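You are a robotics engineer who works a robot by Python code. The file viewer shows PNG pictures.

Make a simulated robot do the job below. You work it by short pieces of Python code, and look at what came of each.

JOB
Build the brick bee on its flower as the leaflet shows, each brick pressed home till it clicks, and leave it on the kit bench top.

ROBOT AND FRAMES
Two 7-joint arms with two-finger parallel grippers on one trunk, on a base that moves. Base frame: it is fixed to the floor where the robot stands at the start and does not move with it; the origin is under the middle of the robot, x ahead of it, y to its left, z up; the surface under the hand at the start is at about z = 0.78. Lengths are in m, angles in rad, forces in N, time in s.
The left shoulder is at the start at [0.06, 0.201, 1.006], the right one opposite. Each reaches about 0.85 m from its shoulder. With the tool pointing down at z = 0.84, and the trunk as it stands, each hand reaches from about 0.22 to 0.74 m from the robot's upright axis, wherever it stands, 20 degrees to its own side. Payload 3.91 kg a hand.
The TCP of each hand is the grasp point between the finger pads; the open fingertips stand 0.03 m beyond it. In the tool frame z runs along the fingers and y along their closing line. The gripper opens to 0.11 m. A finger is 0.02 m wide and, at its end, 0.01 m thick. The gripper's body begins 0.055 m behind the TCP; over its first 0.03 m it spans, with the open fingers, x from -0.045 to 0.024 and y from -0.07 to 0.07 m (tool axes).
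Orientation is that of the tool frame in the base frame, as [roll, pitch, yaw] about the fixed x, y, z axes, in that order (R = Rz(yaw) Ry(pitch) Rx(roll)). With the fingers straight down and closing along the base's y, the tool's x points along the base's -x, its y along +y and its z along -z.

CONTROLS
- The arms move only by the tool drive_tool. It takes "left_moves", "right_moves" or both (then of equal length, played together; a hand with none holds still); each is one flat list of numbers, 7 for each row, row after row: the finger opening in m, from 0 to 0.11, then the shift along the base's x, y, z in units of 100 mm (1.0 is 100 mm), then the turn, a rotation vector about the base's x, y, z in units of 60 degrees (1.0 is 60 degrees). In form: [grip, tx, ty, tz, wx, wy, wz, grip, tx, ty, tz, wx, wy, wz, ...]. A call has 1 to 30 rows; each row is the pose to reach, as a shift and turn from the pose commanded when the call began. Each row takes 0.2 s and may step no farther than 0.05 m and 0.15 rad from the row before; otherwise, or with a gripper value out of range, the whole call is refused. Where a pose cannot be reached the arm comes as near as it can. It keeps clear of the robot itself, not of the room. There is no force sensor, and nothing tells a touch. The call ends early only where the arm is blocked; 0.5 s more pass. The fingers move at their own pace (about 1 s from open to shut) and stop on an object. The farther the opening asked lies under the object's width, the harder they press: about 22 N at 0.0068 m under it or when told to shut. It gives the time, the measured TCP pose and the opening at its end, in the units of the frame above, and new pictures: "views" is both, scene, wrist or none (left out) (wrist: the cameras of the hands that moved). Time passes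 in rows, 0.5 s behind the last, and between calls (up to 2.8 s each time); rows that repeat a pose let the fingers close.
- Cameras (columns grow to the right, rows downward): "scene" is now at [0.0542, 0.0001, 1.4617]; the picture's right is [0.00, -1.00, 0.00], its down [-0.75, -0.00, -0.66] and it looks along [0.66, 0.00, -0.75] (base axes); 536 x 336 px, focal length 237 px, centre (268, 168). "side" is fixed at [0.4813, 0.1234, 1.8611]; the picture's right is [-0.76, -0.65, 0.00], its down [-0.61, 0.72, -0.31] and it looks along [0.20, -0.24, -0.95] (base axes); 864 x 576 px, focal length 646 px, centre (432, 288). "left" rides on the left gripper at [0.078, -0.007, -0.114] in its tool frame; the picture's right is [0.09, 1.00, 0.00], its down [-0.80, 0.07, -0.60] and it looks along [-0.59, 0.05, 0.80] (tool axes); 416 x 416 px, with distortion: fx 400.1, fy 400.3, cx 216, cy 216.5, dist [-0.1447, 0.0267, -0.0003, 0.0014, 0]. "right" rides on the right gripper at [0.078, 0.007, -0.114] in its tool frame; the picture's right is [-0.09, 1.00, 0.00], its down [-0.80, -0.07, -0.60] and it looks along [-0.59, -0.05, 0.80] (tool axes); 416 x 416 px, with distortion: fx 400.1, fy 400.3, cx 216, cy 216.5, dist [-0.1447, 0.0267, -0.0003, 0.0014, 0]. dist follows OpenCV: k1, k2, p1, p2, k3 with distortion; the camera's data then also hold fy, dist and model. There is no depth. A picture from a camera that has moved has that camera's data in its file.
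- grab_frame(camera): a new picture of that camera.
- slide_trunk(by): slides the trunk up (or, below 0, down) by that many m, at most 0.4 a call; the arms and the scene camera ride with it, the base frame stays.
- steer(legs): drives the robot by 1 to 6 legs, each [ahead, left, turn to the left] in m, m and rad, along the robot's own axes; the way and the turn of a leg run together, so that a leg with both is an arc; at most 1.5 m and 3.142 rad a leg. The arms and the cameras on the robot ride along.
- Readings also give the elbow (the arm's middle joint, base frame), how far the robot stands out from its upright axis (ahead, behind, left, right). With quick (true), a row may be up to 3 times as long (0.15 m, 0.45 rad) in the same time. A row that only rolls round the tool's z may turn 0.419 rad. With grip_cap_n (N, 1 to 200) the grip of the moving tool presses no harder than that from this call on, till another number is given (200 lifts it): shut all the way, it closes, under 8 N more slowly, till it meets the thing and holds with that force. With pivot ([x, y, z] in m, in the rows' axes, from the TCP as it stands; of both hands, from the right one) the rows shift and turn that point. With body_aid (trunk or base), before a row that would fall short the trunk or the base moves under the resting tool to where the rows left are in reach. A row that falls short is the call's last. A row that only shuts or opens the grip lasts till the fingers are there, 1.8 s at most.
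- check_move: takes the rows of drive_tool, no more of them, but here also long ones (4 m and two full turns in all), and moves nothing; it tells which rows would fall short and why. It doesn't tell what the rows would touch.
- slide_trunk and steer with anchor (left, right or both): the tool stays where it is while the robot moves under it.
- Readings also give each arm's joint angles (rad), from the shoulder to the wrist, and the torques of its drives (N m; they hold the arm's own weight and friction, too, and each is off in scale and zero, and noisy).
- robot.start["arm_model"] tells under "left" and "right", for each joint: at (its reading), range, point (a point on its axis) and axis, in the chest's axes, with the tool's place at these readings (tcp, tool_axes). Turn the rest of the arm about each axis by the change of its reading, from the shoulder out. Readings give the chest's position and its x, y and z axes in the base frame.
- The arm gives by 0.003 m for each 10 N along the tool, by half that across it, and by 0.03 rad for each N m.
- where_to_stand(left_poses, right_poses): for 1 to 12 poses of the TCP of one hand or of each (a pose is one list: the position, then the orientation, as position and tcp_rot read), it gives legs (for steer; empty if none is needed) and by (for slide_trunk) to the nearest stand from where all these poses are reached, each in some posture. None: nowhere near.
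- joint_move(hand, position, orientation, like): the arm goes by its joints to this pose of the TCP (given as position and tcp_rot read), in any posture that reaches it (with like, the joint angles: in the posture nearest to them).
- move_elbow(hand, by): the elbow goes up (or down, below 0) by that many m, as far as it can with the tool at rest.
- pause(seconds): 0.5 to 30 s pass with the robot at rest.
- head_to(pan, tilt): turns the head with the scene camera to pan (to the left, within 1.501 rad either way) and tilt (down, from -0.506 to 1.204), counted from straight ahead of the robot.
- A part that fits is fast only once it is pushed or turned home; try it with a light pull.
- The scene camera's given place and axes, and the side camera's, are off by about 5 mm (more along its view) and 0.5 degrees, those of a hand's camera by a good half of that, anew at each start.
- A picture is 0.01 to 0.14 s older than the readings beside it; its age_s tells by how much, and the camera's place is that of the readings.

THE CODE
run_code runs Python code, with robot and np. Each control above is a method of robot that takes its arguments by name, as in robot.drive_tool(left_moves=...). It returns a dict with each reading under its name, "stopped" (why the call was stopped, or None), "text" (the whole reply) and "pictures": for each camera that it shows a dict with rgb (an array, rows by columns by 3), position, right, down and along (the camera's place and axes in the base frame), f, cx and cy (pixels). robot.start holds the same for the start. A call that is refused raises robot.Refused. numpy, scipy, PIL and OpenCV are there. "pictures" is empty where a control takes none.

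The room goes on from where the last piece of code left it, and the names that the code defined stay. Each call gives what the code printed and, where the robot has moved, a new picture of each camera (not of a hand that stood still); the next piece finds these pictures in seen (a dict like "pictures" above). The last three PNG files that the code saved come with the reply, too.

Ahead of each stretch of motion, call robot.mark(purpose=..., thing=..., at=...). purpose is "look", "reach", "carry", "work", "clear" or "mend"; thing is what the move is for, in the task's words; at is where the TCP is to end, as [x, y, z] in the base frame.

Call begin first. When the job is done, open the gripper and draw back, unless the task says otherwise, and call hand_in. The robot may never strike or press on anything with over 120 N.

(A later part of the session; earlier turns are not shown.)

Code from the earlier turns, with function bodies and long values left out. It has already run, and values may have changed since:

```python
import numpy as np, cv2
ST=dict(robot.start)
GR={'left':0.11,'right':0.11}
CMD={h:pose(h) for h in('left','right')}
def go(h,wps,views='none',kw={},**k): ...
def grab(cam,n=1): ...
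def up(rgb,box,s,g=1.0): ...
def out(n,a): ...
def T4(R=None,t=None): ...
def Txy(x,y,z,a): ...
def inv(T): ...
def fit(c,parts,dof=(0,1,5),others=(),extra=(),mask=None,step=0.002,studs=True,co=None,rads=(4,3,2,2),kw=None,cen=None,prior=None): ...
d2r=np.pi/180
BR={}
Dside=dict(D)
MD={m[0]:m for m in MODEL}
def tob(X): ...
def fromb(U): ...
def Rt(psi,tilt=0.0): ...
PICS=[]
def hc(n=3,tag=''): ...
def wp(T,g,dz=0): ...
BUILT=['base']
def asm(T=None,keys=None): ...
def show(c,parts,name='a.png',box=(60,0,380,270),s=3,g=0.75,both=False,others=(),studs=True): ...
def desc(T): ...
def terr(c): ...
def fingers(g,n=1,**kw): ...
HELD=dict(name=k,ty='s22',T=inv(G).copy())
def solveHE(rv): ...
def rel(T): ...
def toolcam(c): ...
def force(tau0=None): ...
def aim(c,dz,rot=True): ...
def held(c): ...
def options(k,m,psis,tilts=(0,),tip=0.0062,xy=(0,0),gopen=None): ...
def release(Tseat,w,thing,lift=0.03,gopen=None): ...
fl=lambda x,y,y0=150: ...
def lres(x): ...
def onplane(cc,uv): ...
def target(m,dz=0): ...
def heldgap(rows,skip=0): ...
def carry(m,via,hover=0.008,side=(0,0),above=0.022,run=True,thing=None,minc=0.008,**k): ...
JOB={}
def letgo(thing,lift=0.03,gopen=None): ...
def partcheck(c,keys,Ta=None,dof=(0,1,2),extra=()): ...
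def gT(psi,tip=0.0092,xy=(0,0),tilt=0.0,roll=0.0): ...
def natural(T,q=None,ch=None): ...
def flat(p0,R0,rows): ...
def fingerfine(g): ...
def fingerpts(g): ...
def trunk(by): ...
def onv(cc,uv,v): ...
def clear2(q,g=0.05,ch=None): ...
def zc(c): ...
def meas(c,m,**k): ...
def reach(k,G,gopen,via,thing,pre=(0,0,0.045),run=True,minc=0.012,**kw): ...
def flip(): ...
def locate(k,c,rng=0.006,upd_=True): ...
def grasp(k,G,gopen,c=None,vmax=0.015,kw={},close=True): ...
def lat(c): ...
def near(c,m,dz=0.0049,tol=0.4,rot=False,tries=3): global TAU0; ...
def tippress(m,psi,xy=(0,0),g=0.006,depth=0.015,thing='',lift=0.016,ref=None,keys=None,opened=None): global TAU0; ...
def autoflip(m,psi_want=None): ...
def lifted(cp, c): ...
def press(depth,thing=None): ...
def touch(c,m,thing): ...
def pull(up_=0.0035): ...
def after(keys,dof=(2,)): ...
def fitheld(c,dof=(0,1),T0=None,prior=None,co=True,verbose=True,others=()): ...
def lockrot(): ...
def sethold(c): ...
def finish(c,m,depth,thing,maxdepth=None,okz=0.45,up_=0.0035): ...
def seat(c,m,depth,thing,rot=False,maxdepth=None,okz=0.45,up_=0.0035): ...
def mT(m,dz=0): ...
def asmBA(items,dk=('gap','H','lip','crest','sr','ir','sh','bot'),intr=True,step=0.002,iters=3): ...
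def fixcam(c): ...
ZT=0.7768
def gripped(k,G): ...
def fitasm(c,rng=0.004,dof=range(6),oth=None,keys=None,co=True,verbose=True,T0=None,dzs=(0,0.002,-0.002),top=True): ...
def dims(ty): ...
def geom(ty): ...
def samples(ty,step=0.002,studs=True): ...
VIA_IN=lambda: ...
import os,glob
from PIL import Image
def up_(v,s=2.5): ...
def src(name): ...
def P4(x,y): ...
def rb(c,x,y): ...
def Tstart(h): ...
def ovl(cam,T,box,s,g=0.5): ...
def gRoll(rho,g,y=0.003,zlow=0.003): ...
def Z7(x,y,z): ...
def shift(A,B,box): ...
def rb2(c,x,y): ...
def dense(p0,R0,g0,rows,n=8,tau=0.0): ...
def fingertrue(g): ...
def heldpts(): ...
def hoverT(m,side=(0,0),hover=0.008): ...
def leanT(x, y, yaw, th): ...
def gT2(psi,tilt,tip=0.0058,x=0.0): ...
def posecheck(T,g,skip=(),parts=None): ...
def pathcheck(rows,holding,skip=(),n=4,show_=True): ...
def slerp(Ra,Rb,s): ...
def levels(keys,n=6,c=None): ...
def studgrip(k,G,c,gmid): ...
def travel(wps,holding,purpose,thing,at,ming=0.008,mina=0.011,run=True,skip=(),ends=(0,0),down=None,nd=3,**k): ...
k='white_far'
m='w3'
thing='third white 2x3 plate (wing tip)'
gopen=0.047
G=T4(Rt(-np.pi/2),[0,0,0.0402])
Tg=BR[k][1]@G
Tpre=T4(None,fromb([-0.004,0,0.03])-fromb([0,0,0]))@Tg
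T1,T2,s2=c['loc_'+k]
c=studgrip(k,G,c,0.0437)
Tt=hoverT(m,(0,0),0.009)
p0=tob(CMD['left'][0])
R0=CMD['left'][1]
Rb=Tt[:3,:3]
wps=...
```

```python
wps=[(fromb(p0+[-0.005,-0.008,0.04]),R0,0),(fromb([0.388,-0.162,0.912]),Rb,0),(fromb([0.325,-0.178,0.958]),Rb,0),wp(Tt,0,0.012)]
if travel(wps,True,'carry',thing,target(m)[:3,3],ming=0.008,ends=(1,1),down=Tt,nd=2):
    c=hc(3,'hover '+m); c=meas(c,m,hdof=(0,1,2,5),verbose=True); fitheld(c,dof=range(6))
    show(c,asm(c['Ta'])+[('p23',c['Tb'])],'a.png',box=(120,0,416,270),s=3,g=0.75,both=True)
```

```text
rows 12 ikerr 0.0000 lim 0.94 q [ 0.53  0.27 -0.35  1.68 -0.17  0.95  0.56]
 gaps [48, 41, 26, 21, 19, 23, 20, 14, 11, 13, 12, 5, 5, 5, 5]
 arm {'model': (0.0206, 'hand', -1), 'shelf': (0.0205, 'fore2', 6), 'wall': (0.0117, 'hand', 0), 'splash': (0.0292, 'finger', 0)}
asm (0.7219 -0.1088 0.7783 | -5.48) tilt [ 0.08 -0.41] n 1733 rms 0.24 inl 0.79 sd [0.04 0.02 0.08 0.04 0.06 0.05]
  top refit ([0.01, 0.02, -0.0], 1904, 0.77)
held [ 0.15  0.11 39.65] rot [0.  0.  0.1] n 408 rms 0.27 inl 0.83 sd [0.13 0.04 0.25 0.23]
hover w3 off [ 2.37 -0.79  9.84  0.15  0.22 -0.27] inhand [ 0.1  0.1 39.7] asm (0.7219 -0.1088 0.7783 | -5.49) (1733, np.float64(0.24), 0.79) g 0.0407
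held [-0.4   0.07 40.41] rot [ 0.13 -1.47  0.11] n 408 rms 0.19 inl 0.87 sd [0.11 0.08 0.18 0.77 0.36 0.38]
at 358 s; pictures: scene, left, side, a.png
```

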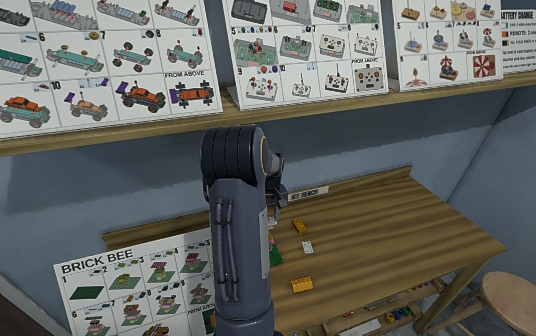

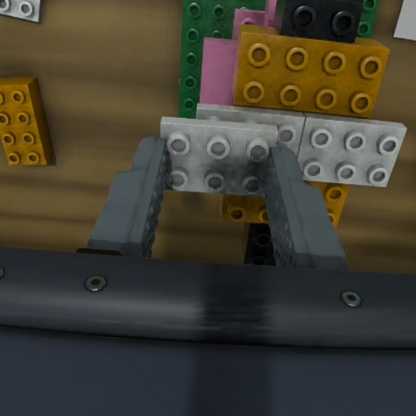

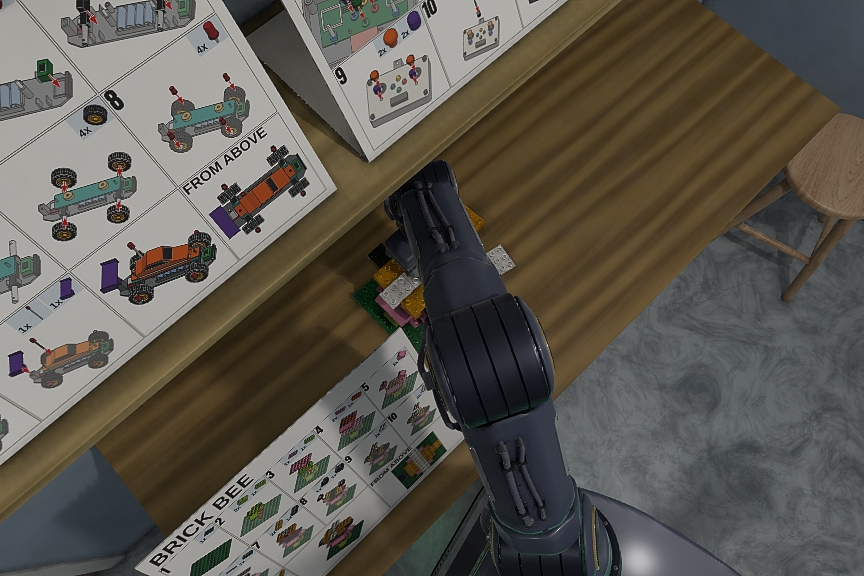

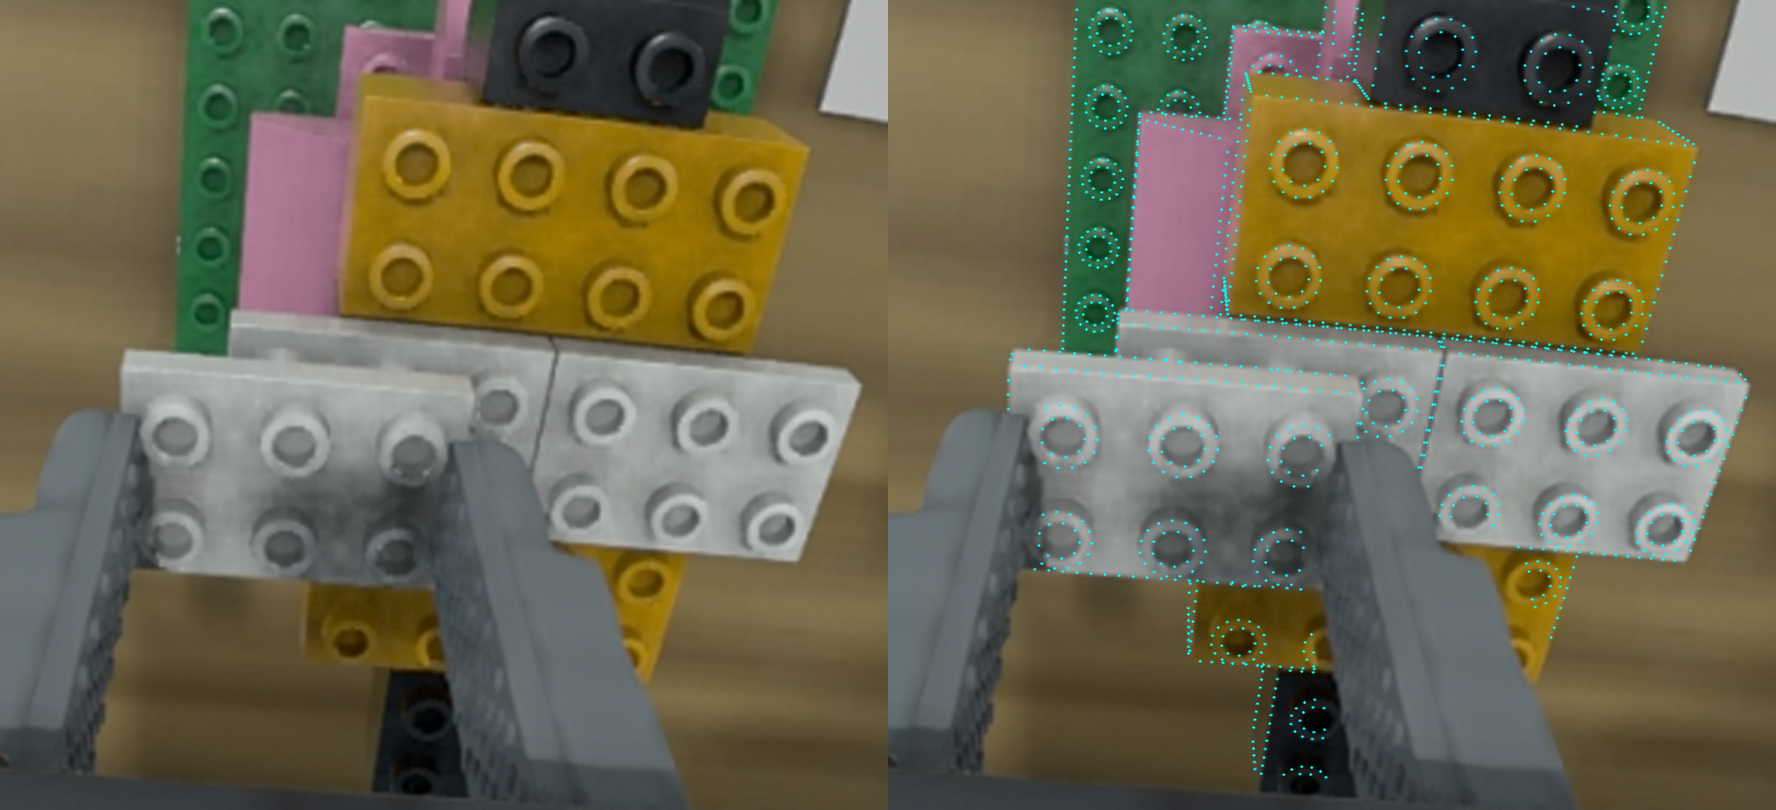

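```python
Th=HELD['T'].copy(); Th[2,3]=0.0401; Th[0,3]=-0.0001; HELD['T']=Th; HELD['zs']=[0.0401]*2; HELD['lock']=False
c=meas(c,m)
c=near(c,m)
c,ok=touch(c,m,thing)
def flex(c,keys):
    o=[]
    for key in keys:
        T=c['Ta']@mT(MD[key]); oth=asm(c['Ta'],[x for x in BUILT if x!=key])+([(HELD['ty'],c['Tb'])] if 'Tb' in c else [])
        Dm,s_=fit(c,[(MD[key][1],T)],dof=(2,),mask=c['mask'],others=oth,step=0.001,rads=(2,1.5,1.5),kw=[0,0,1,1])
        o.append('%s %.2f (%d)'%(key,s_['v'][2]*1e3,s_['n']))
    print('  stud levels',o)
flex(c,['w2','w1','y1'])
```

```text
hover w3 off [ 2.35 -1.    9.39  0.15  0.22 -0.22] inhand [-0.1  0.1 40.1] asm (0.7219 -0.1088 0.7783 | -5.49) (1733, np.float64(0.24), 0.79) g 0.0407
near w3 off [-0.13  0.42  5.07 -0.31  0.3   0.29] inhand [-0.1  0.1 40.1] asm (0.7215 -0.1091 0.7774 | -5.55) (1791, np.float64(0.27), 0.81) g 0.0407
touch w3 off [-1.1  -0.06  4.29 -0.3   0.12 -0.15] inhand [-0.1  0.1 40.1] asm (0.7213 -0.1091 0.7770 | -5.51) (1779, np.float64(0.25), 0.81) g 0.0407
  F [-0.8  0.3  7.3] zc 4.23
  stud levels ['w2 -0.19 (266)', 'w1 -0.36 (39)', 'y1 -0.19 (384)']
at 360 s; pictures: scene, left, side
```

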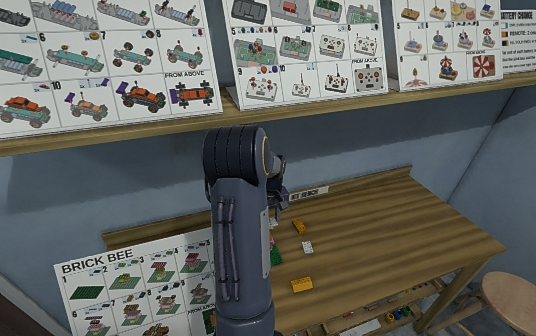

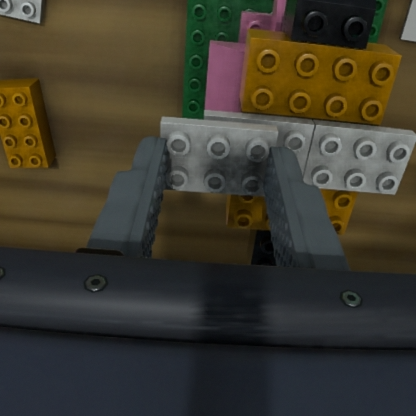

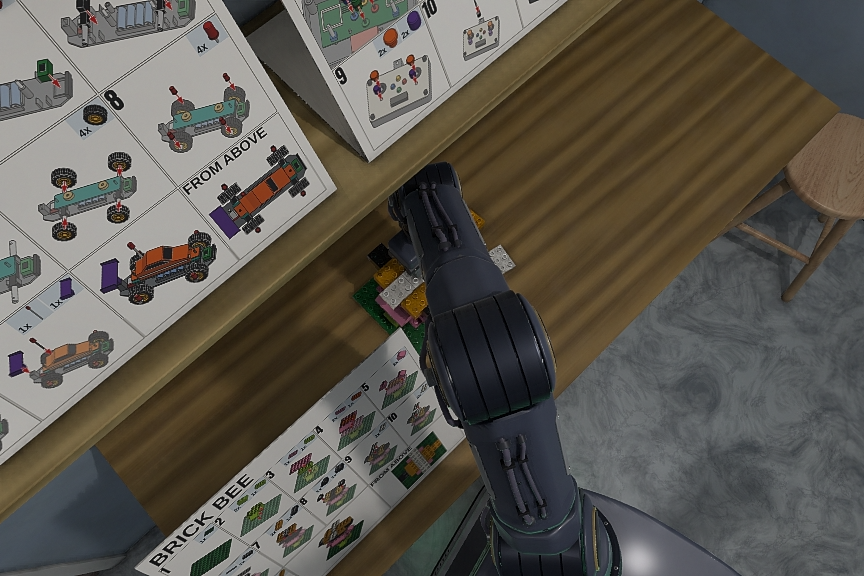

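```python
Ts=JOB['Tseat'].copy(); Ts[:3,3]+=c['seat'][:3,0]*0.0007+c['seat'][:3,1]*0.0
robot.mark(purpose='work',thing=thing,at=[float(x) for x in Ts[:3,3]])
r=go('left',[wp(Ts,0,0.0049)],vmax=0.004); c=meas(hc(3,'near '+m),m,hdof=(0,1,5),dzs=(0,))
print(lat(c))
```

```text
near w3 off [ 0.27 -0.27  4.5  -0.09  0.53 -0.2 ] inhand [-0.1  0.1 40.1] asm (0.7203 -0.1080 0.7786 | -5.46) (1723, np.float64(0.25), 0.8) g 0.0407
0.3913019363976744
at 361 s; pictures: scene, side
```

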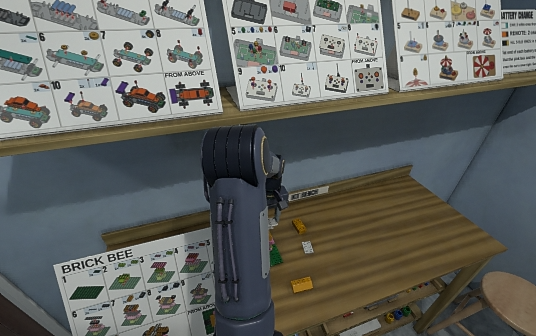

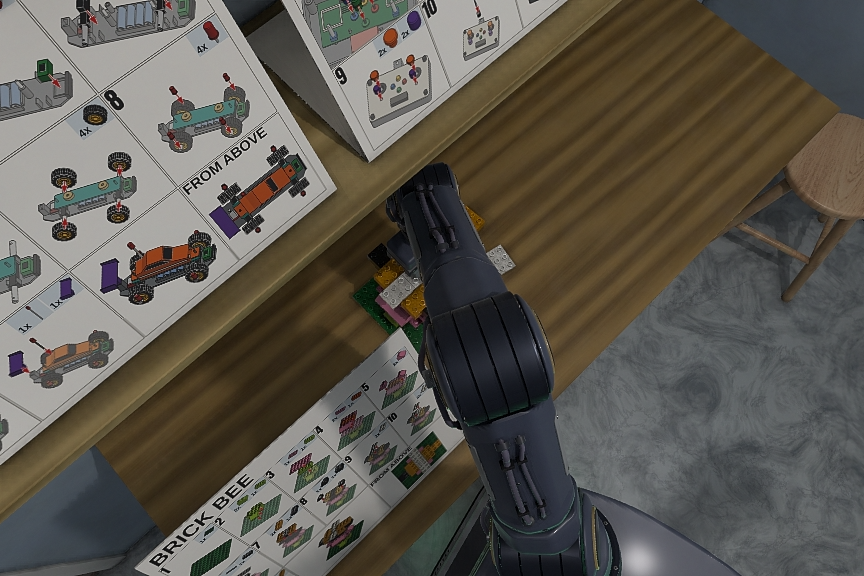

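```python
c=near(c,m,tol=0.45)
c,ok=touch(c,m,thing)
if lat(c)<0.6 and c['off'][2,3]<0.0038:
    c=press(0.0064,thing); flex(c,['w2','w1','y1'])
```

```text
touch w3 off [ 0.05  0.14  3.42 -0.15  0.5  -0.19] inhand [-0.1  0.1 40.1] asm (0.7220 -0.1101 0.7773 | -5.52) (1726, np.float64(0.25), 0.82) g 0.0407
  F [0.5 0.1 4.3] zc 3.16
press w3 off [-0.19  0.06  0.25 -0.19  1.01 -0.1 ] inhand [-0.1  0.1 40.1] asm (0.7215 -0.1078 0.7757 | -5.71) (1738, np.float64(0.28), 0.79) g 0.0408
  zc 0.12  tool over seat 40.35
  depth 0.0064 F [-0.5  0.9 13.1] travel since touch 3.16
  stud levels ['w2 -0.10 (256)', 'w1 -0.48 (32)', 'y1 -0.19 (384)']
at 362 s; pictures: scene, left, side
```

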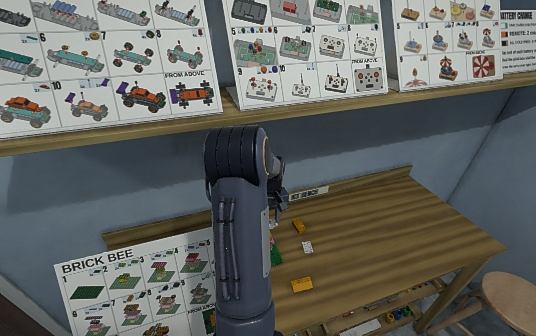

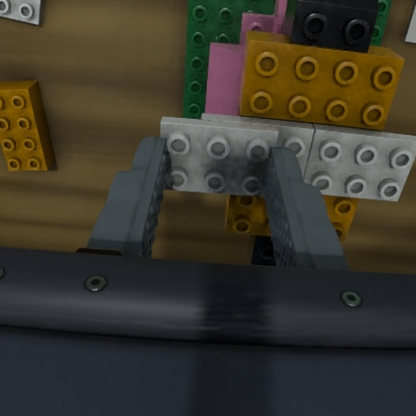

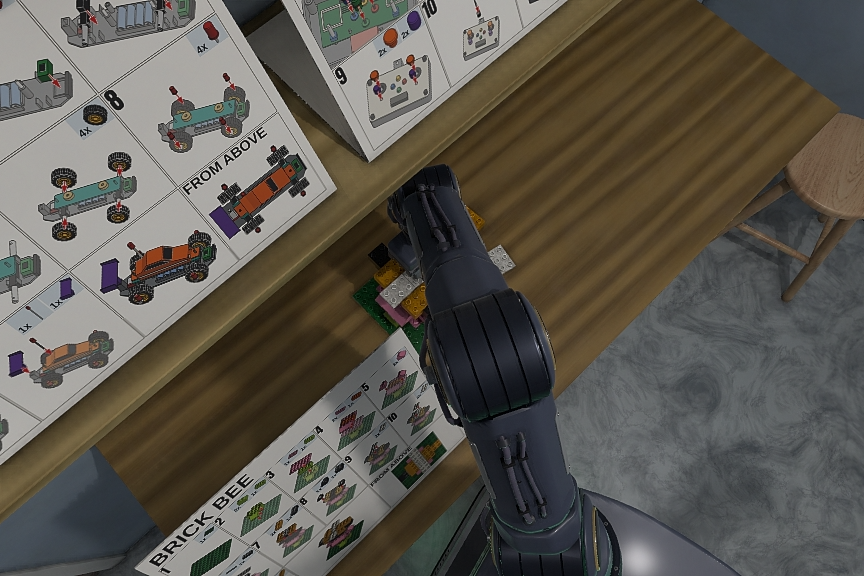

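```python
c=pull(0.003); flex(c,['w2','w1','y1'])
box=(150,100,340,205)
out('a.png',np.vstack([up(JOB['press']['rgb'],box,7,1.0),up(c['rgb'],box,7,1.0)]))
```

```text
pull w3 off [-0.2   0.1   0.74  0.22  0.46 -0.29] inhand [-0.1  0.1 40.1] asm (0.7212 -0.1092 0.7785 | -5.71) (1725, np.float64(0.27), 0.68) g 0.0407
  zc 0.52  tool over seat 40.84
  hand rose over the bench [-1.1  0.9  2.6] 0.98 holds
  stud levels ['w2 -0.13 (258)', 'w1 -0.07 (33)', 'y1 -0.06 (384)']
at 363 s; pictures: scene, side, a.png
```

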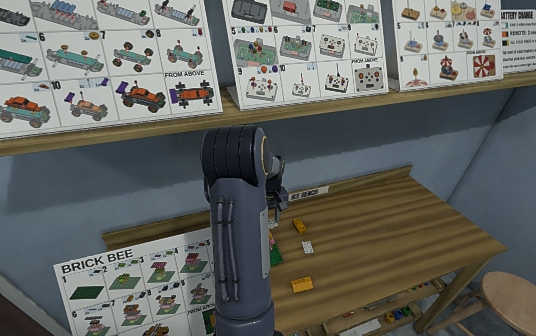

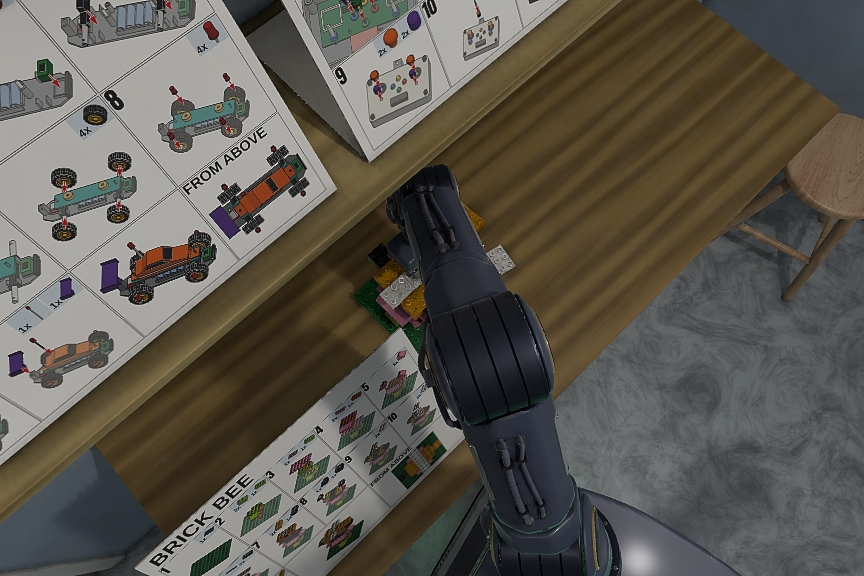

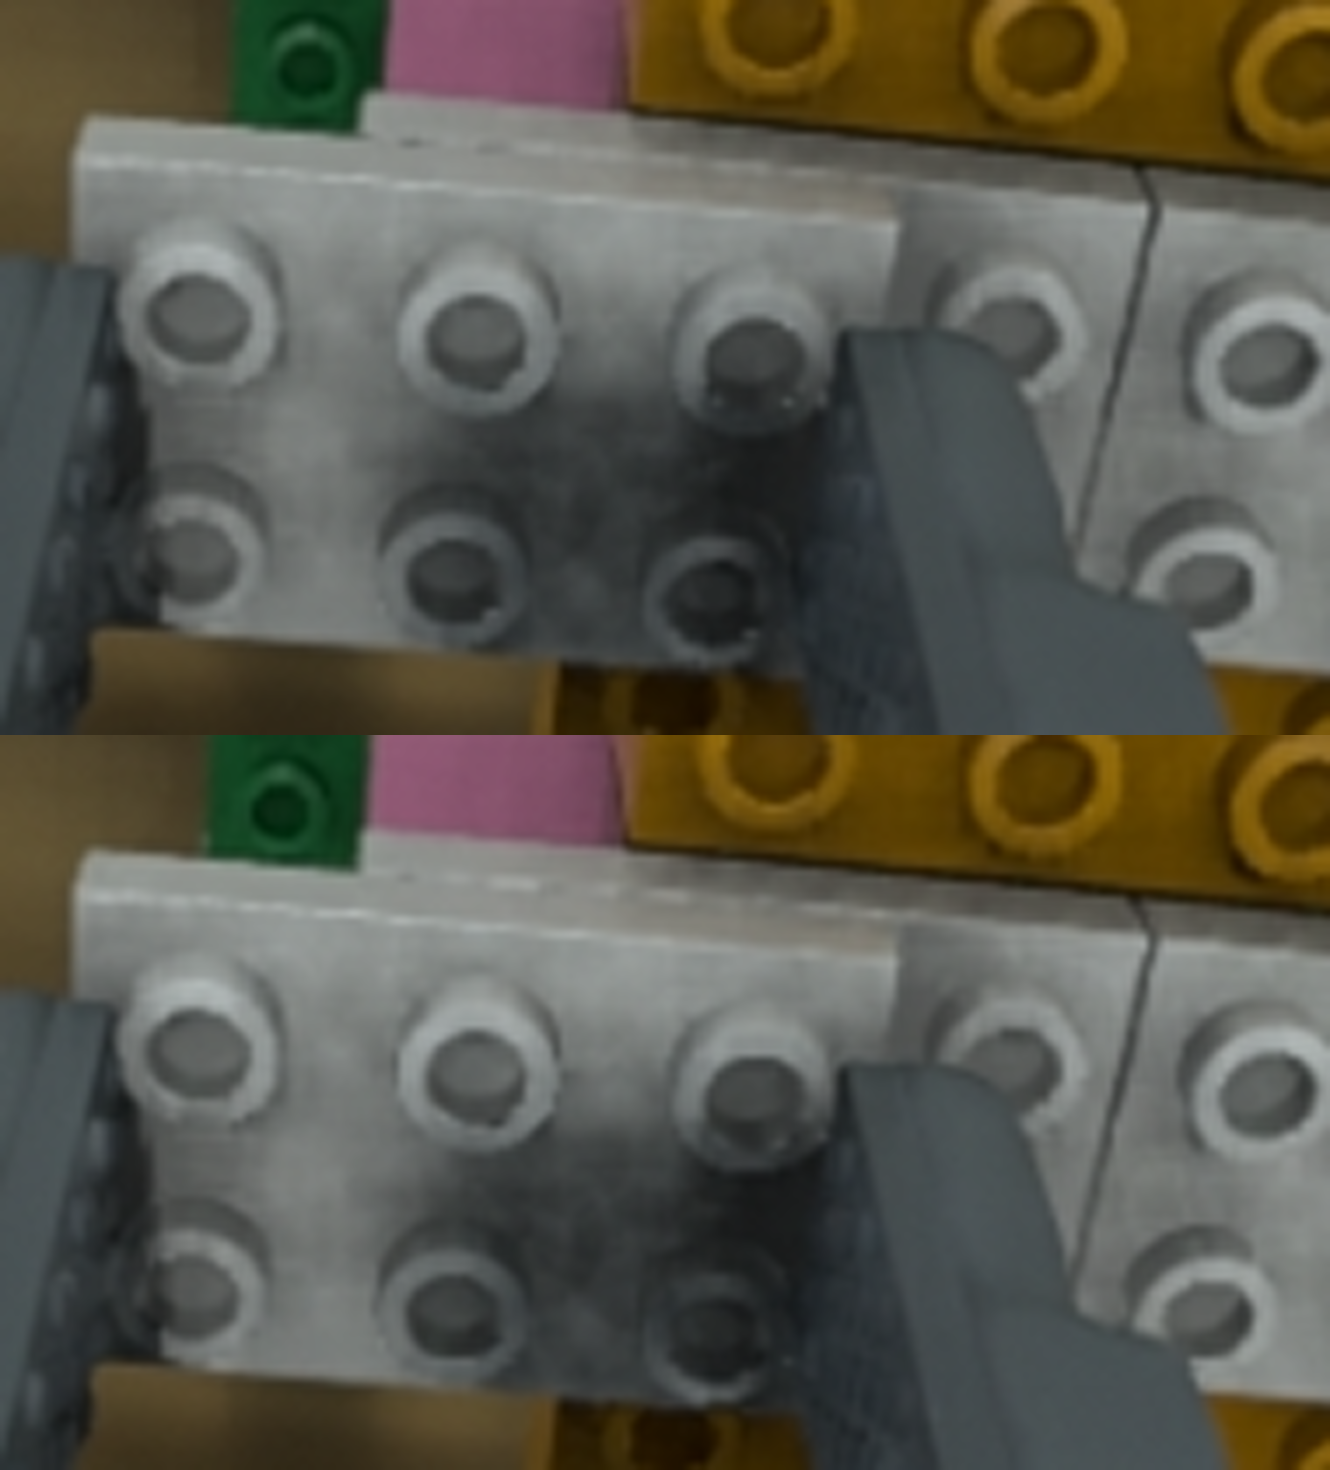

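```python
letgo(thing,lift=0.016,gopen=0.047)
c=levels(['w3','w1','w2','y1','y2','tail'],n=6)
def straight(c):
    low=[x for x in BUILT if x in ('base','leafA','leafB','stem1')]; mid=[x for x in BUILT if x in ('pplate','petalA','petalB','petalC','petalD')]; top=[x for x in BUILT if x in ('y1','y2','k1','tail','chin','w1','w2','w3','w4','back','head')]
    for nm_,keys in (('low',low),('mid',mid),('top',top)):
        oth=asm(c['Ta'],[x for x in BUILT if x not in keys])
        Dm,s_=fit(c,asm(c['Ta'],keys),dof=(0,1),mask=c['mask'],others=oth,step=0.001,rads=(3,2,1.5))
        print(nm_,(c['Ta'][:3,:3].T@s_['v'][:3]*1e3).round(2),s_['n'],round(s_['rms'],2),round(s_['inl'],2))
straight(c)
show(c,asm(c['Ta']),'a.png',box=(120,0,416,270),s=3,g=0.75,both=True)
```

```text
asm (0.7212 -0.1084 0.7780 | -5.18) tilt [ 0.04 -0.99] n 2092 rms 0.25 inl 0.79 sd [0.04 0.02 0.07 0.05 0.07 0.04]
  top refit ([0.01, -0.0, -0.0], 2495, 0.8)
edges ['w3 0.07 (253)', 'w1 -0.59 (155)', 'w2 0.19 (222)', 'y1 -0.60 (370)', 'y2 0.20 (120)', 'tail 0.07 (116)']
studs ['w3 -0.16 (354)', 'w1 -0.36 (59)', 'w2 -0.20 (339)', 'y1 -0.13 (472)', 'y2 -0.07 (172)', 'tail -0.23 (118)']
low [-0.1 -0.1  0. ] 482 0.26 0.84
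mid [-0.18  0.1  -0.  ] 266 0.21 0.7
top [ 0. -0.  0.] 2467 0.25 0.8
at 365 s; pictures: scene, left, side, a.png
```

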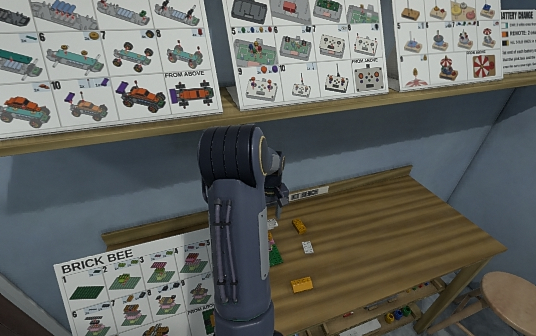

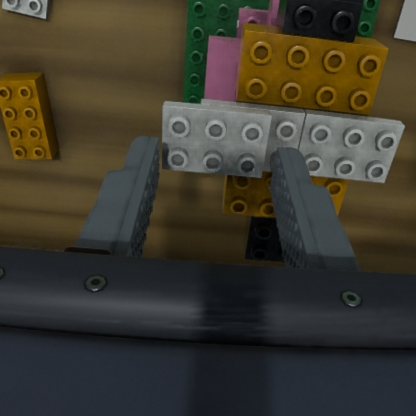

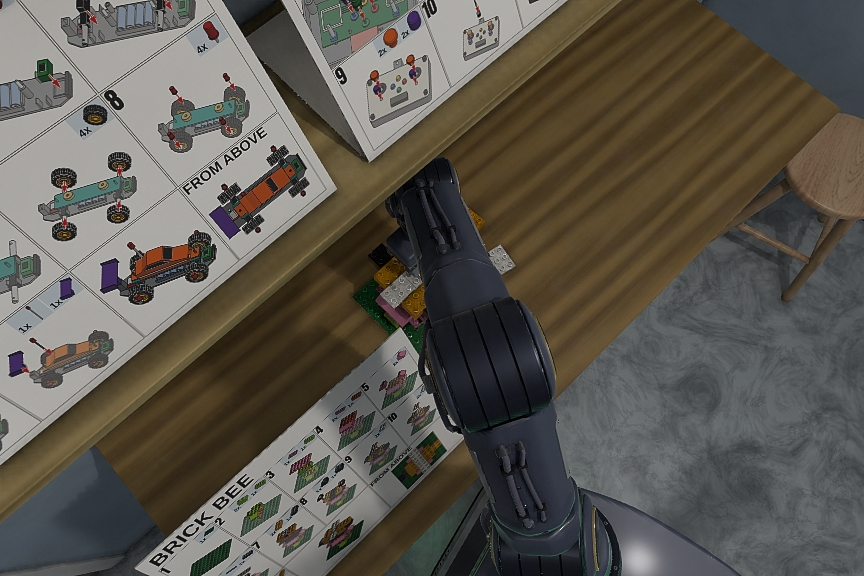

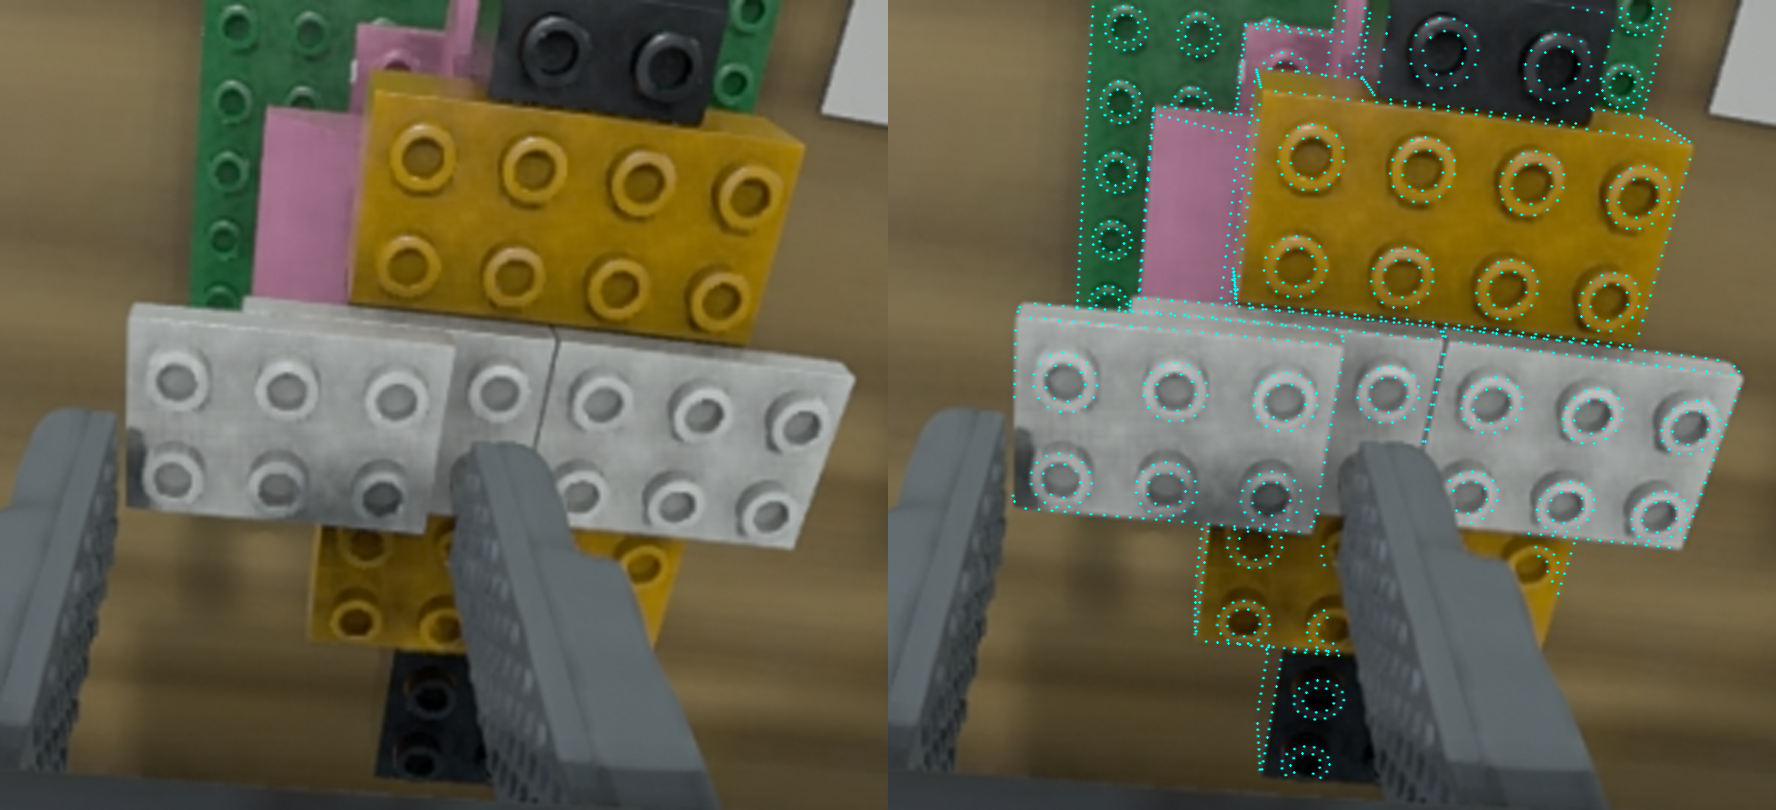

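```python
TOPK=('y1','y2','k1','tail','chin','w1','w2','w3','w4','back','head','bplate')
def layers(c,built,label=''):
    Ta=c['Ta']; top=[x for x in built if x in TOPK]; low=[x for x in built if x not in TOPK]
    hp=[(c.get('hty','p23'),c['Tb'])] if 'Tb' in c else []
    Dm,s1=fit(c,asm(Ta,top),dof=range(6),mask=c['mask'],others=asm(Ta,low)+hp,step=0.001,rads=(3,2,1.5,1.5)); Tt_=Dm@Ta
    Dm,s2=fit(c,asm(Ta,low),dof=range(6),mask=c['mask'],others=asm(Tt_,top)+hp,step=0.001,rads=(4,3,2,1.5,1.5)); Tl_=Dm@Ta
    J=T4(None,[0,0,0.0896]); d=inv(Tl_@J)@(Tt_@J)
    print('%-12s'%c['tag'],'rigid tilt',(Ta[:2,2]/d2r).round(2),'top',(Tt_[:2,2]/d2r).round(2),'low',(Tl_[:2,2]/d2r).round(2),'| top vs low at joint',rel(d),'n',s1['n'],s2['n'],'inl %.2f %.2f'%(s1['inl'],s2['inl']),'sd',s2['sd'][3:5].round(2))
pre3=[x for x in BUILT if x!='w3']
for p_ in PICS[-32:]:
    if 'Ta' not in p_: continue
    t_=p_['tag']
    if t_.endswith('w3'): layers(p_,pre3)
    elif t_.endswith('w1'): layers(p_,[x for x in pre3 if x!='w1'])
    elif t_.endswith('w2'): layers(p_,[x for x in pre3 if x not in('w1','w2')])
layers(c,BUILT)
```

```text
hover w2     rigid tilt [-0.08 -0.47] top [-0.25 -0.26] low [ 0.03 -0.43] | top vs low at joint [-0.16 -0.3  -0.69 -0.14 -0.3  -0.1 ] n 1417 2131 inl 0.81 0.83 sd [0.06 0.06]
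near w2      rigid tilt [-0.21 -0.44] top [-0.36 -0.23] low [-0.1  -0.48] | top vs low at joint [-0.15 -0.2  -0.63 -0.22 -0.28 -0.08] n 1423 2095 inl 0.79 0.85 sd [0.07 0.05]
touch w2     rigid tilt [-0.12 -0.49] top [-0.27 -0.2 ] low [-0.   -0.52] | top vs low at joint [-0.16 -0.24 -0.64 -0.29 -0.3  -0.07] n 1435 2094 inl 0.80 0.85 sd [0.07 0.05]
press w2     rigid tilt [-0.18 -0.43] top [-0.32 -0.21] low [-0.08 -0.48] | top vs low at joint [-0.15 -0.22 -0.71 -0.25 -0.27 -0.09] n 1427 2105 inl 0.81 0.87 sd [0.07 0.05]
pull w2      rigid tilt [-0.02 -0.55] top [-0.18 -0.34] low [ 0.07 -0.63] | top vs low at joint [-0.13 -0.21 -0.66 -0.27 -0.28 -0.08] n 1426 2106 inl 0.81 0.87 sd [0.07 0.06]
hover w1     rigid tilt [-0.09 -0.42] top [-0.15 -0.36] low [ 0.04 -0.39] | top vs low at joint [-0.18 -0.34 -0.73 -0.01 -0.19 -0.14] n 2185 318 inl 0.85 0.76 sd [0.21 0.11]
near w1      rigid tilt [-0.17 -0.37] top [-0.22 -0.24] low [-0.03 -0.39] | top vs low at joint [-0.19 -0.23 -0.8  -0.13 -0.2  -0.11] n 2093 447 inl 0.88 0.77 sd [0.17 0.1 ]
near w1      rigid tilt [-0.09 -0.31] top [-0.13 -0.22] low [ 0.03 -0.26] | top vs low at joint [-0.19 -0.31 -0.65 -0.03 -0.16 -0.15] n 2075 454 inl 0.88 0.78 sd [0.16 0.08]
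touch w1     rigid tilt [-0.09 -0.35] top [-0.15 -0.28] low [ 0.03 -0.33] | top vs low at joint [-0.19 -0.31 -0.65 -0.04 -0.18 -0.12] n 2080 455 inl 0.87 0.76 sd [0.17 0.09]
press w1     rigid tilt [-0.25 -0.53] top [-0.3  -0.44] low [-0.12 -0.61] | top vs low at joint [-0.16 -0.17 -0.76 -0.15 -0.19 -0.1 ] n 2061 464 inl 0.87 0.77 sd [0.17 0.09]
pull w1      rigid tilt [ 0.13 -0.41] top [ 0.09 -0.32] low [ 0.22 -0.51] | top vs low at joint [-0.14 -0.12 -0.76 -0.17 -0.15 -0.11] n 2060 458 inl 0.87 0.78 sd [0.18 0.09]
hover w3     rigid tilt [ 0.08 -0.41] top [-0.36 -0.19] low [ 0.03 -0.58] | top vs low at joint [ 0.47  0.14  0.01 -0.35 -0.43 -0.25] n 1902 770 inl 0.78 0.82 sd [0.07 0.15]
near w3      rigid tilt [ 0.13 -0.36] top [-0.3  -0.23] low [ 0.03 -0.58] | top vs low at joint [ 0.47  0.28 -0.11 -0.32 -0.36 -0.15] n 1896 826 inl 0.80 0.83 sd [0.08 0.15]
touch w3     rigid tilt [ 0.08 -0.36] top [-0.41 -0.22] low [-0.01 -0.49] | top vs low at joint [ 0.45  0.23 -0.2  -0.23 -0.42 -0.03] n 1893 854 inl 0.80 0.87 sd [0.07 0.14]
near w3      rigid tilt [ 0.12 -0.39] top [-0.38 -0.19] low [ 0.02 -0.58] | top vs low at joint [ 0.56  0.26 -0.21 -0.35 -0.43 -0.21] n 1890 783 inl 0.81 0.82 sd [0.07 0.13]
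touch w3     rigid tilt [ 0.17 -0.46] top [-0.31 -0.32] low [ 0.13 -0.63] | top vs low at joint [ 0.53  0.26 -0.3  -0.27 -0.47 -0.27] n 1889 784 inl 0.81 0.85 sd [0.07 0.12]
press w3     rigid tilt [ 0.03 -1.  ] top [-0.26 -1.4 ] low [ 0.03 -0.76] | top vs low at joint [ 0.58 -0.17 -0.22  0.66 -0.23 -0.22] n 1872 787 inl 0.81 0.85 sd [0.07 0.14]
pull w3      rigid tilt [-0.14 -0.18] top [-0.44  0.18] low [0.02 0.63] | top vs low at joint [ 0.73  0.13 -0.29  0.49 -0.41 -0.32] n 1882 842 inl 0.83 0.83 sd [0.07 0.13]
levels       rigid tilt [ 0.04 -0.99] top [-0.24 -1.1 ] low [ 0.02 -0.72] | top vs low at joint [ 0.52 -0.26  0.22  0.4  -0.22 -0.21] n 2497 745 inl 0.79 0.85 sd [0.08 0.15]
at 365 s; pictures: none, as the robot has not moved
```

```python
def groups(c,built,gs):
    Ta=c['Ta']; hp=[(c.get('hty','p23'),c['Tb'])] if 'Tb' in c else []; o={}
    for nm_,keys in gs.items():
        keys=[x for x in keys if x in built]; rest=[x for x in built if x not in keys]
        Dm,s1=fit(c,asm(Ta,keys),dof=range(6),mask=c['mask'],others=asm(Ta,rest)+hp,step=0.0008,rads=(3,2,1.5,1.5)); o[nm_]=(Dm@Ta,s1)
    return o
GS={'wings':['w1','w2'],'body':['y1','y2','tail','chin','bplate'],'low':['base','leafA','leafB','stem1','stem2','pplate','petalA','petalB','petalC','petalD']}
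J=T4(None,[0,0,0.11])
def rep(p_,built):
    o=groups(p_,built,GS)
    print('%-10s'%p_['tag'],'wings/body',rel(inv(o['body'][0]@J)@o['wings'][0]@J),'body/low',rel(inv(o['low'][0]@J)@o['body'][0]@J),'sd roll',[round(float(o[x][1]['sd'][3]),2) for x in o])
for p_ in PICS[-12:]:
    if 'Ta' in p_ and p_['tag'].endswith('w3'): rep(p_,pre3)
rep(c,BUILT)
```

```text
hover w3   wings/body [ 0.06 -0.09  0.38  1.16 -0.42  0.  ] body/low [ 0.29  0.25 -0.32 -1.29 -0.31 -0.21] sd roll [0.23, 0.19, 0.07]
near w3    wings/body [ 0.04 -0.2   0.42  0.82 -0.14  0.18] body/low [ 0.36  0.47 -0.51 -0.78 -0.34 -0.13] sd roll [0.24, 0.17, 0.08]
touch w3   wings/body [ 0.03 -0.19  0.36  0.82 -0.17  0.16] body/low [ 0.28  0.38 -0.51 -0.68 -0.36  0.  ] sd roll [0.24, 0.17, 0.06]
near w3    wings/body [ 0.02 -0.2   0.46  0.77 -0.17  0.15] body/low [ 0.43  0.48 -0.65 -0.79 -0.37 -0.21] sd roll [0.23, 0.17, 0.06]
touch w3   wings/body [ 0.01 -0.25  0.59  0.74 -0.19  0.16] body/low [ 0.37  0.44 -0.72 -0.76 -0.4  -0.25] sd roll [0.25, 0.16, 0.06]
press w3   wings/body [ 0.08 -0.17  0.31  1.   -0.47  0.05] body/low [ 0.51 -0.34 -0.52  0.07 -0.09 -0.18] sd roll [0.27, 0.17, 0.06]
pull w3    wings/body [ 0.03 -0.24  0.48  0.81 -0.42  0.06] body/low [ 0.57  0.02 -0.64  0.   -0.21 -0.27] sd roll [0.26, 0.15, 0.06]
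levels     wings/body [ 0.13 -0.04  0.25  1.35 -0.52  0.03] body/low [ 0.52 -0.27 -0.42 -0.47 -0.1  -0.24] sd roll [0.26, 0.2, 0.07]
at 365 s; pictures: none, as the robot has not moved
```

```python
k='white_R'; m='w4'; thing='fourth white 2x3 plate (wing tip)'; gopen=0.031
BR[k][1]=Txy(0.6515,-0.2765,ZT,163.07*d2r)
G=T4(Rt(np.pi),[-0.008,0,0.0402]); Tg=BR[k][1]@G; print(tob(Tg[:3,3]),posecheck(Tg,gopen,[k]))
Tpre=T4(None,[0,0,0.03])@Tg; R0=CMD['left'][1]; Rb=Tg[:3,:3]; p0=tob(CMD['left'][0]); print(p0, GR['left'])
wps=[(fromb([0.275,-0.195,0.955]),slerp(R0,Rb,0.3),0.04),(fromb([0.252,-0.242,0.905]),slerp(R0,Rb,0.8),gopen),wp(Tpre,gopen)]
if travel(wps,False,'reach',thing,Tg[:3,3],ming=0.009):
    c=hc(3,'pre '+k); print(terr(c)); locate(k,c)
    show(c,[tuple(BR[k])],'a.png',box=(130,20,310,200),s=4.5,g=0.8,both=True)
```

```text
[ 0.2433 -0.2529  0.817 ] ('W -17 e0.000 q7 0.68', {}, 'hand 50 finger 36.7 tipz 6.8')
[ 0.2874 -0.1184  0.9547] 0.047
rows 8 ikerr 0.0000 lim 0.98 q [ 0.38  0.63 -0.27  1.58 -0.2   0.76  0.69]
 gaps [12, 12, 11, 9, 25, 42, 37, 26, 26, 26, 26]
 arm {'shelf': (0.0325, 'fore2', 0)}
(array([-1.6,  0.6,  0.4]), array([ 0.2 ,  0.21, -0.14]))
white_R moved [-0.7  1.6] 0.0 (0.6508 -0.2749 0.7768 | 163.11) n 343 rms 0.20 inl 0.95 | z free (0.6508 -0.2749 0.7767 | 163.09) 0.18 0.94 sdz 0.13
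at 367 s; pictures: scene, left, side, a.png
```

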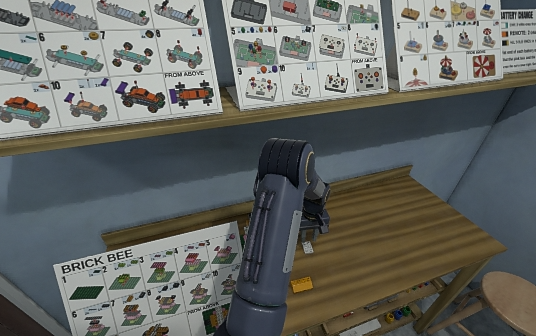

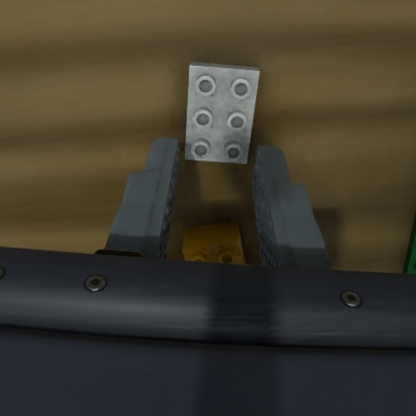

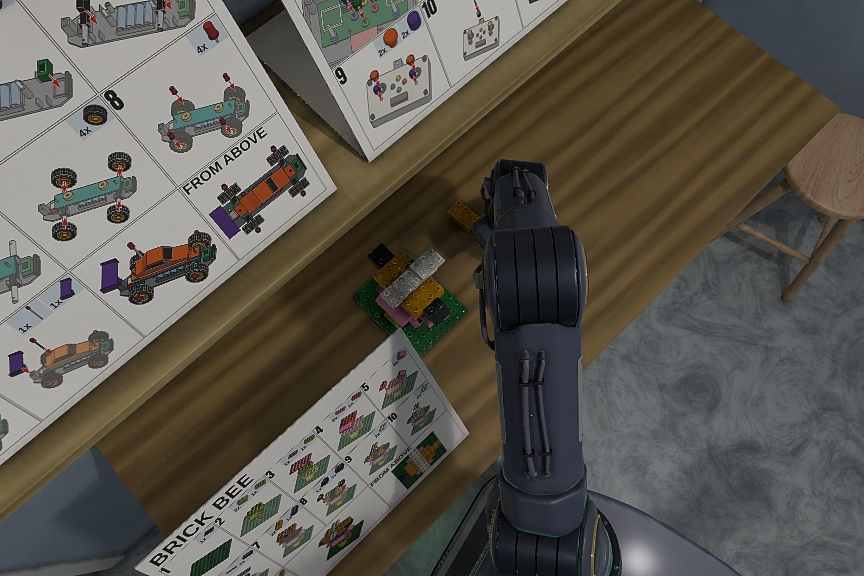

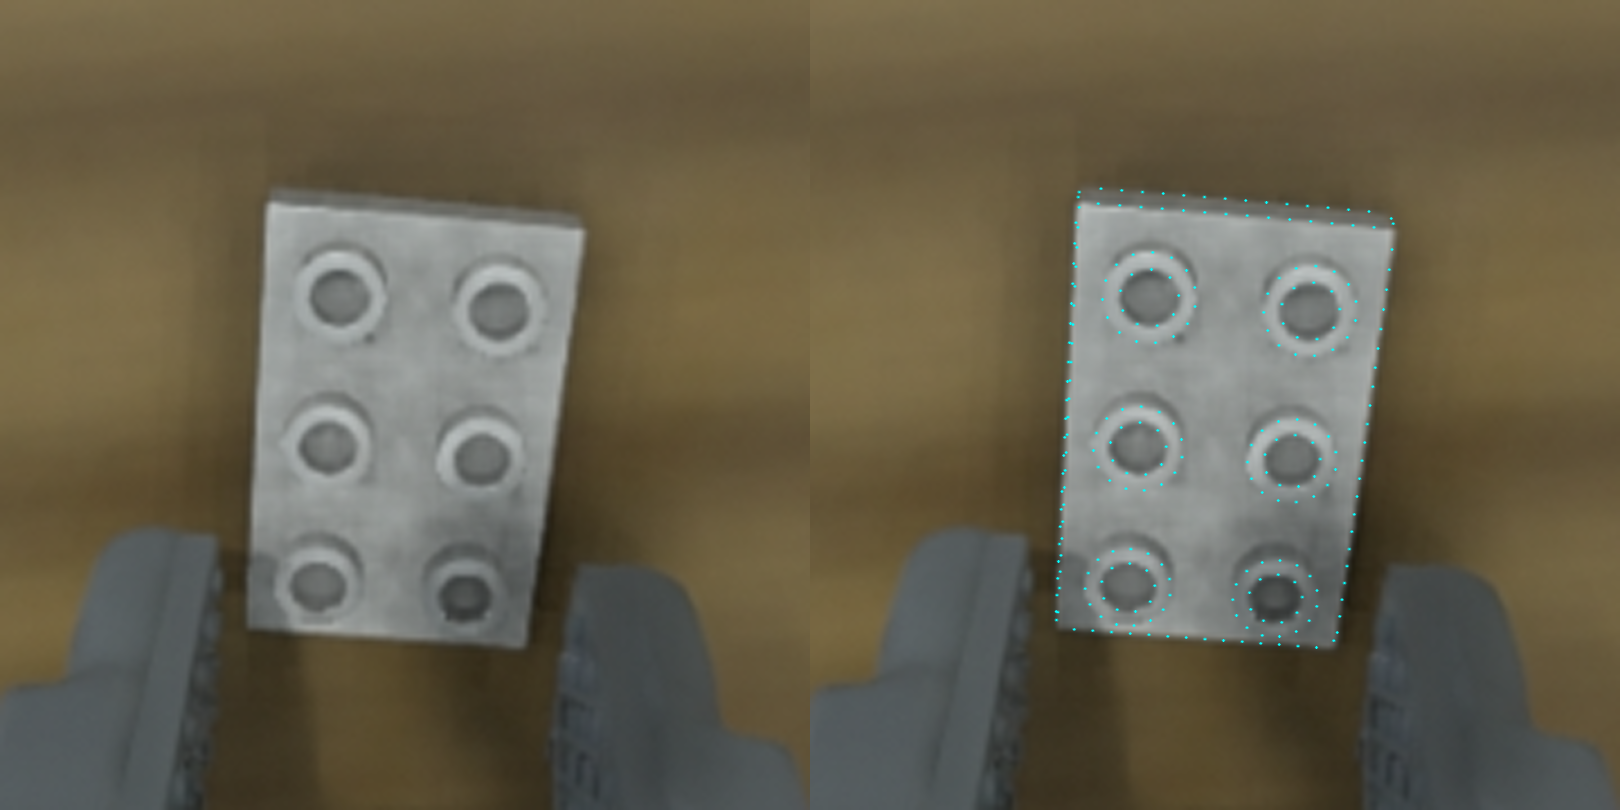

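```python
import json
cpre=c
js=sorted(glob.glob('pics/*_side.json')); print(len(js), js[-1], open(js[-1]).read()[:400])
sdn=grab('side',10)
for kk in ('position','right','down','along'): sdn[kk]=Dside[kk]
# find stored side frames with the arm at the far left and the first wing on
cand=[]
for f in js[-110:]:
    im=np.array(Image.open(f[:-4]+'png').convert('RGB')).astype(float)
    if im[280:305,385:410].mean()>110 and im[250:275,415:440].mean()<100 and im[300:320,440:460,1].mean()>im[300:320,440:460,2].mean()+12 and im[255:275,385:410,0].mean()>90: cand.append((f,im))
print([f for f,_ in cand])
```

```text
131 pics/935_side.json {"position": [0.4813, 0.1234, 1.8611], "right": [-0.7631, -0.6462, 0.0], "down": [-0.6136, 0.7246, -0.3136], "along": [0.2027, -0.2393, -0.9495], "f": 646.3, "cx": 432.0, "cy": 288.0, "age_s": 0.033}
[]
at 367 s; pictures: none, as the robot has not moved
```

```python
fs=sorted(glob.glob('pics/*_side.png'),key=lambda f:int(os.path.basename(f).split('_')[0])); print(len(fs),[os.path.basename(f)[:-9] for f in fs[-45:]])
ims=[np.array(Image.open(f).convert('RGB'))[215:365,340:480] for f in fs[-42:-10]]
rows_=[np.hstack(ims[i:i+8]) for i in range(0,32,8)]
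out('a.png',np.vstack(rows_))
```

```text
141 ['701', '706', '711', '716', '725', '733', '738', '753', '758', '763', '772', '777', '785', '796', '801', '806', '811', '820', '828', '834', '839', '844', '849', '869', '875', '880', '885', '890', '895', '904', '909', '918', '922', '930', '935', '936', '937', '938', '939', '940', '941', '942', '943', '944', '945']
at 367 s; pictures: a.png
```

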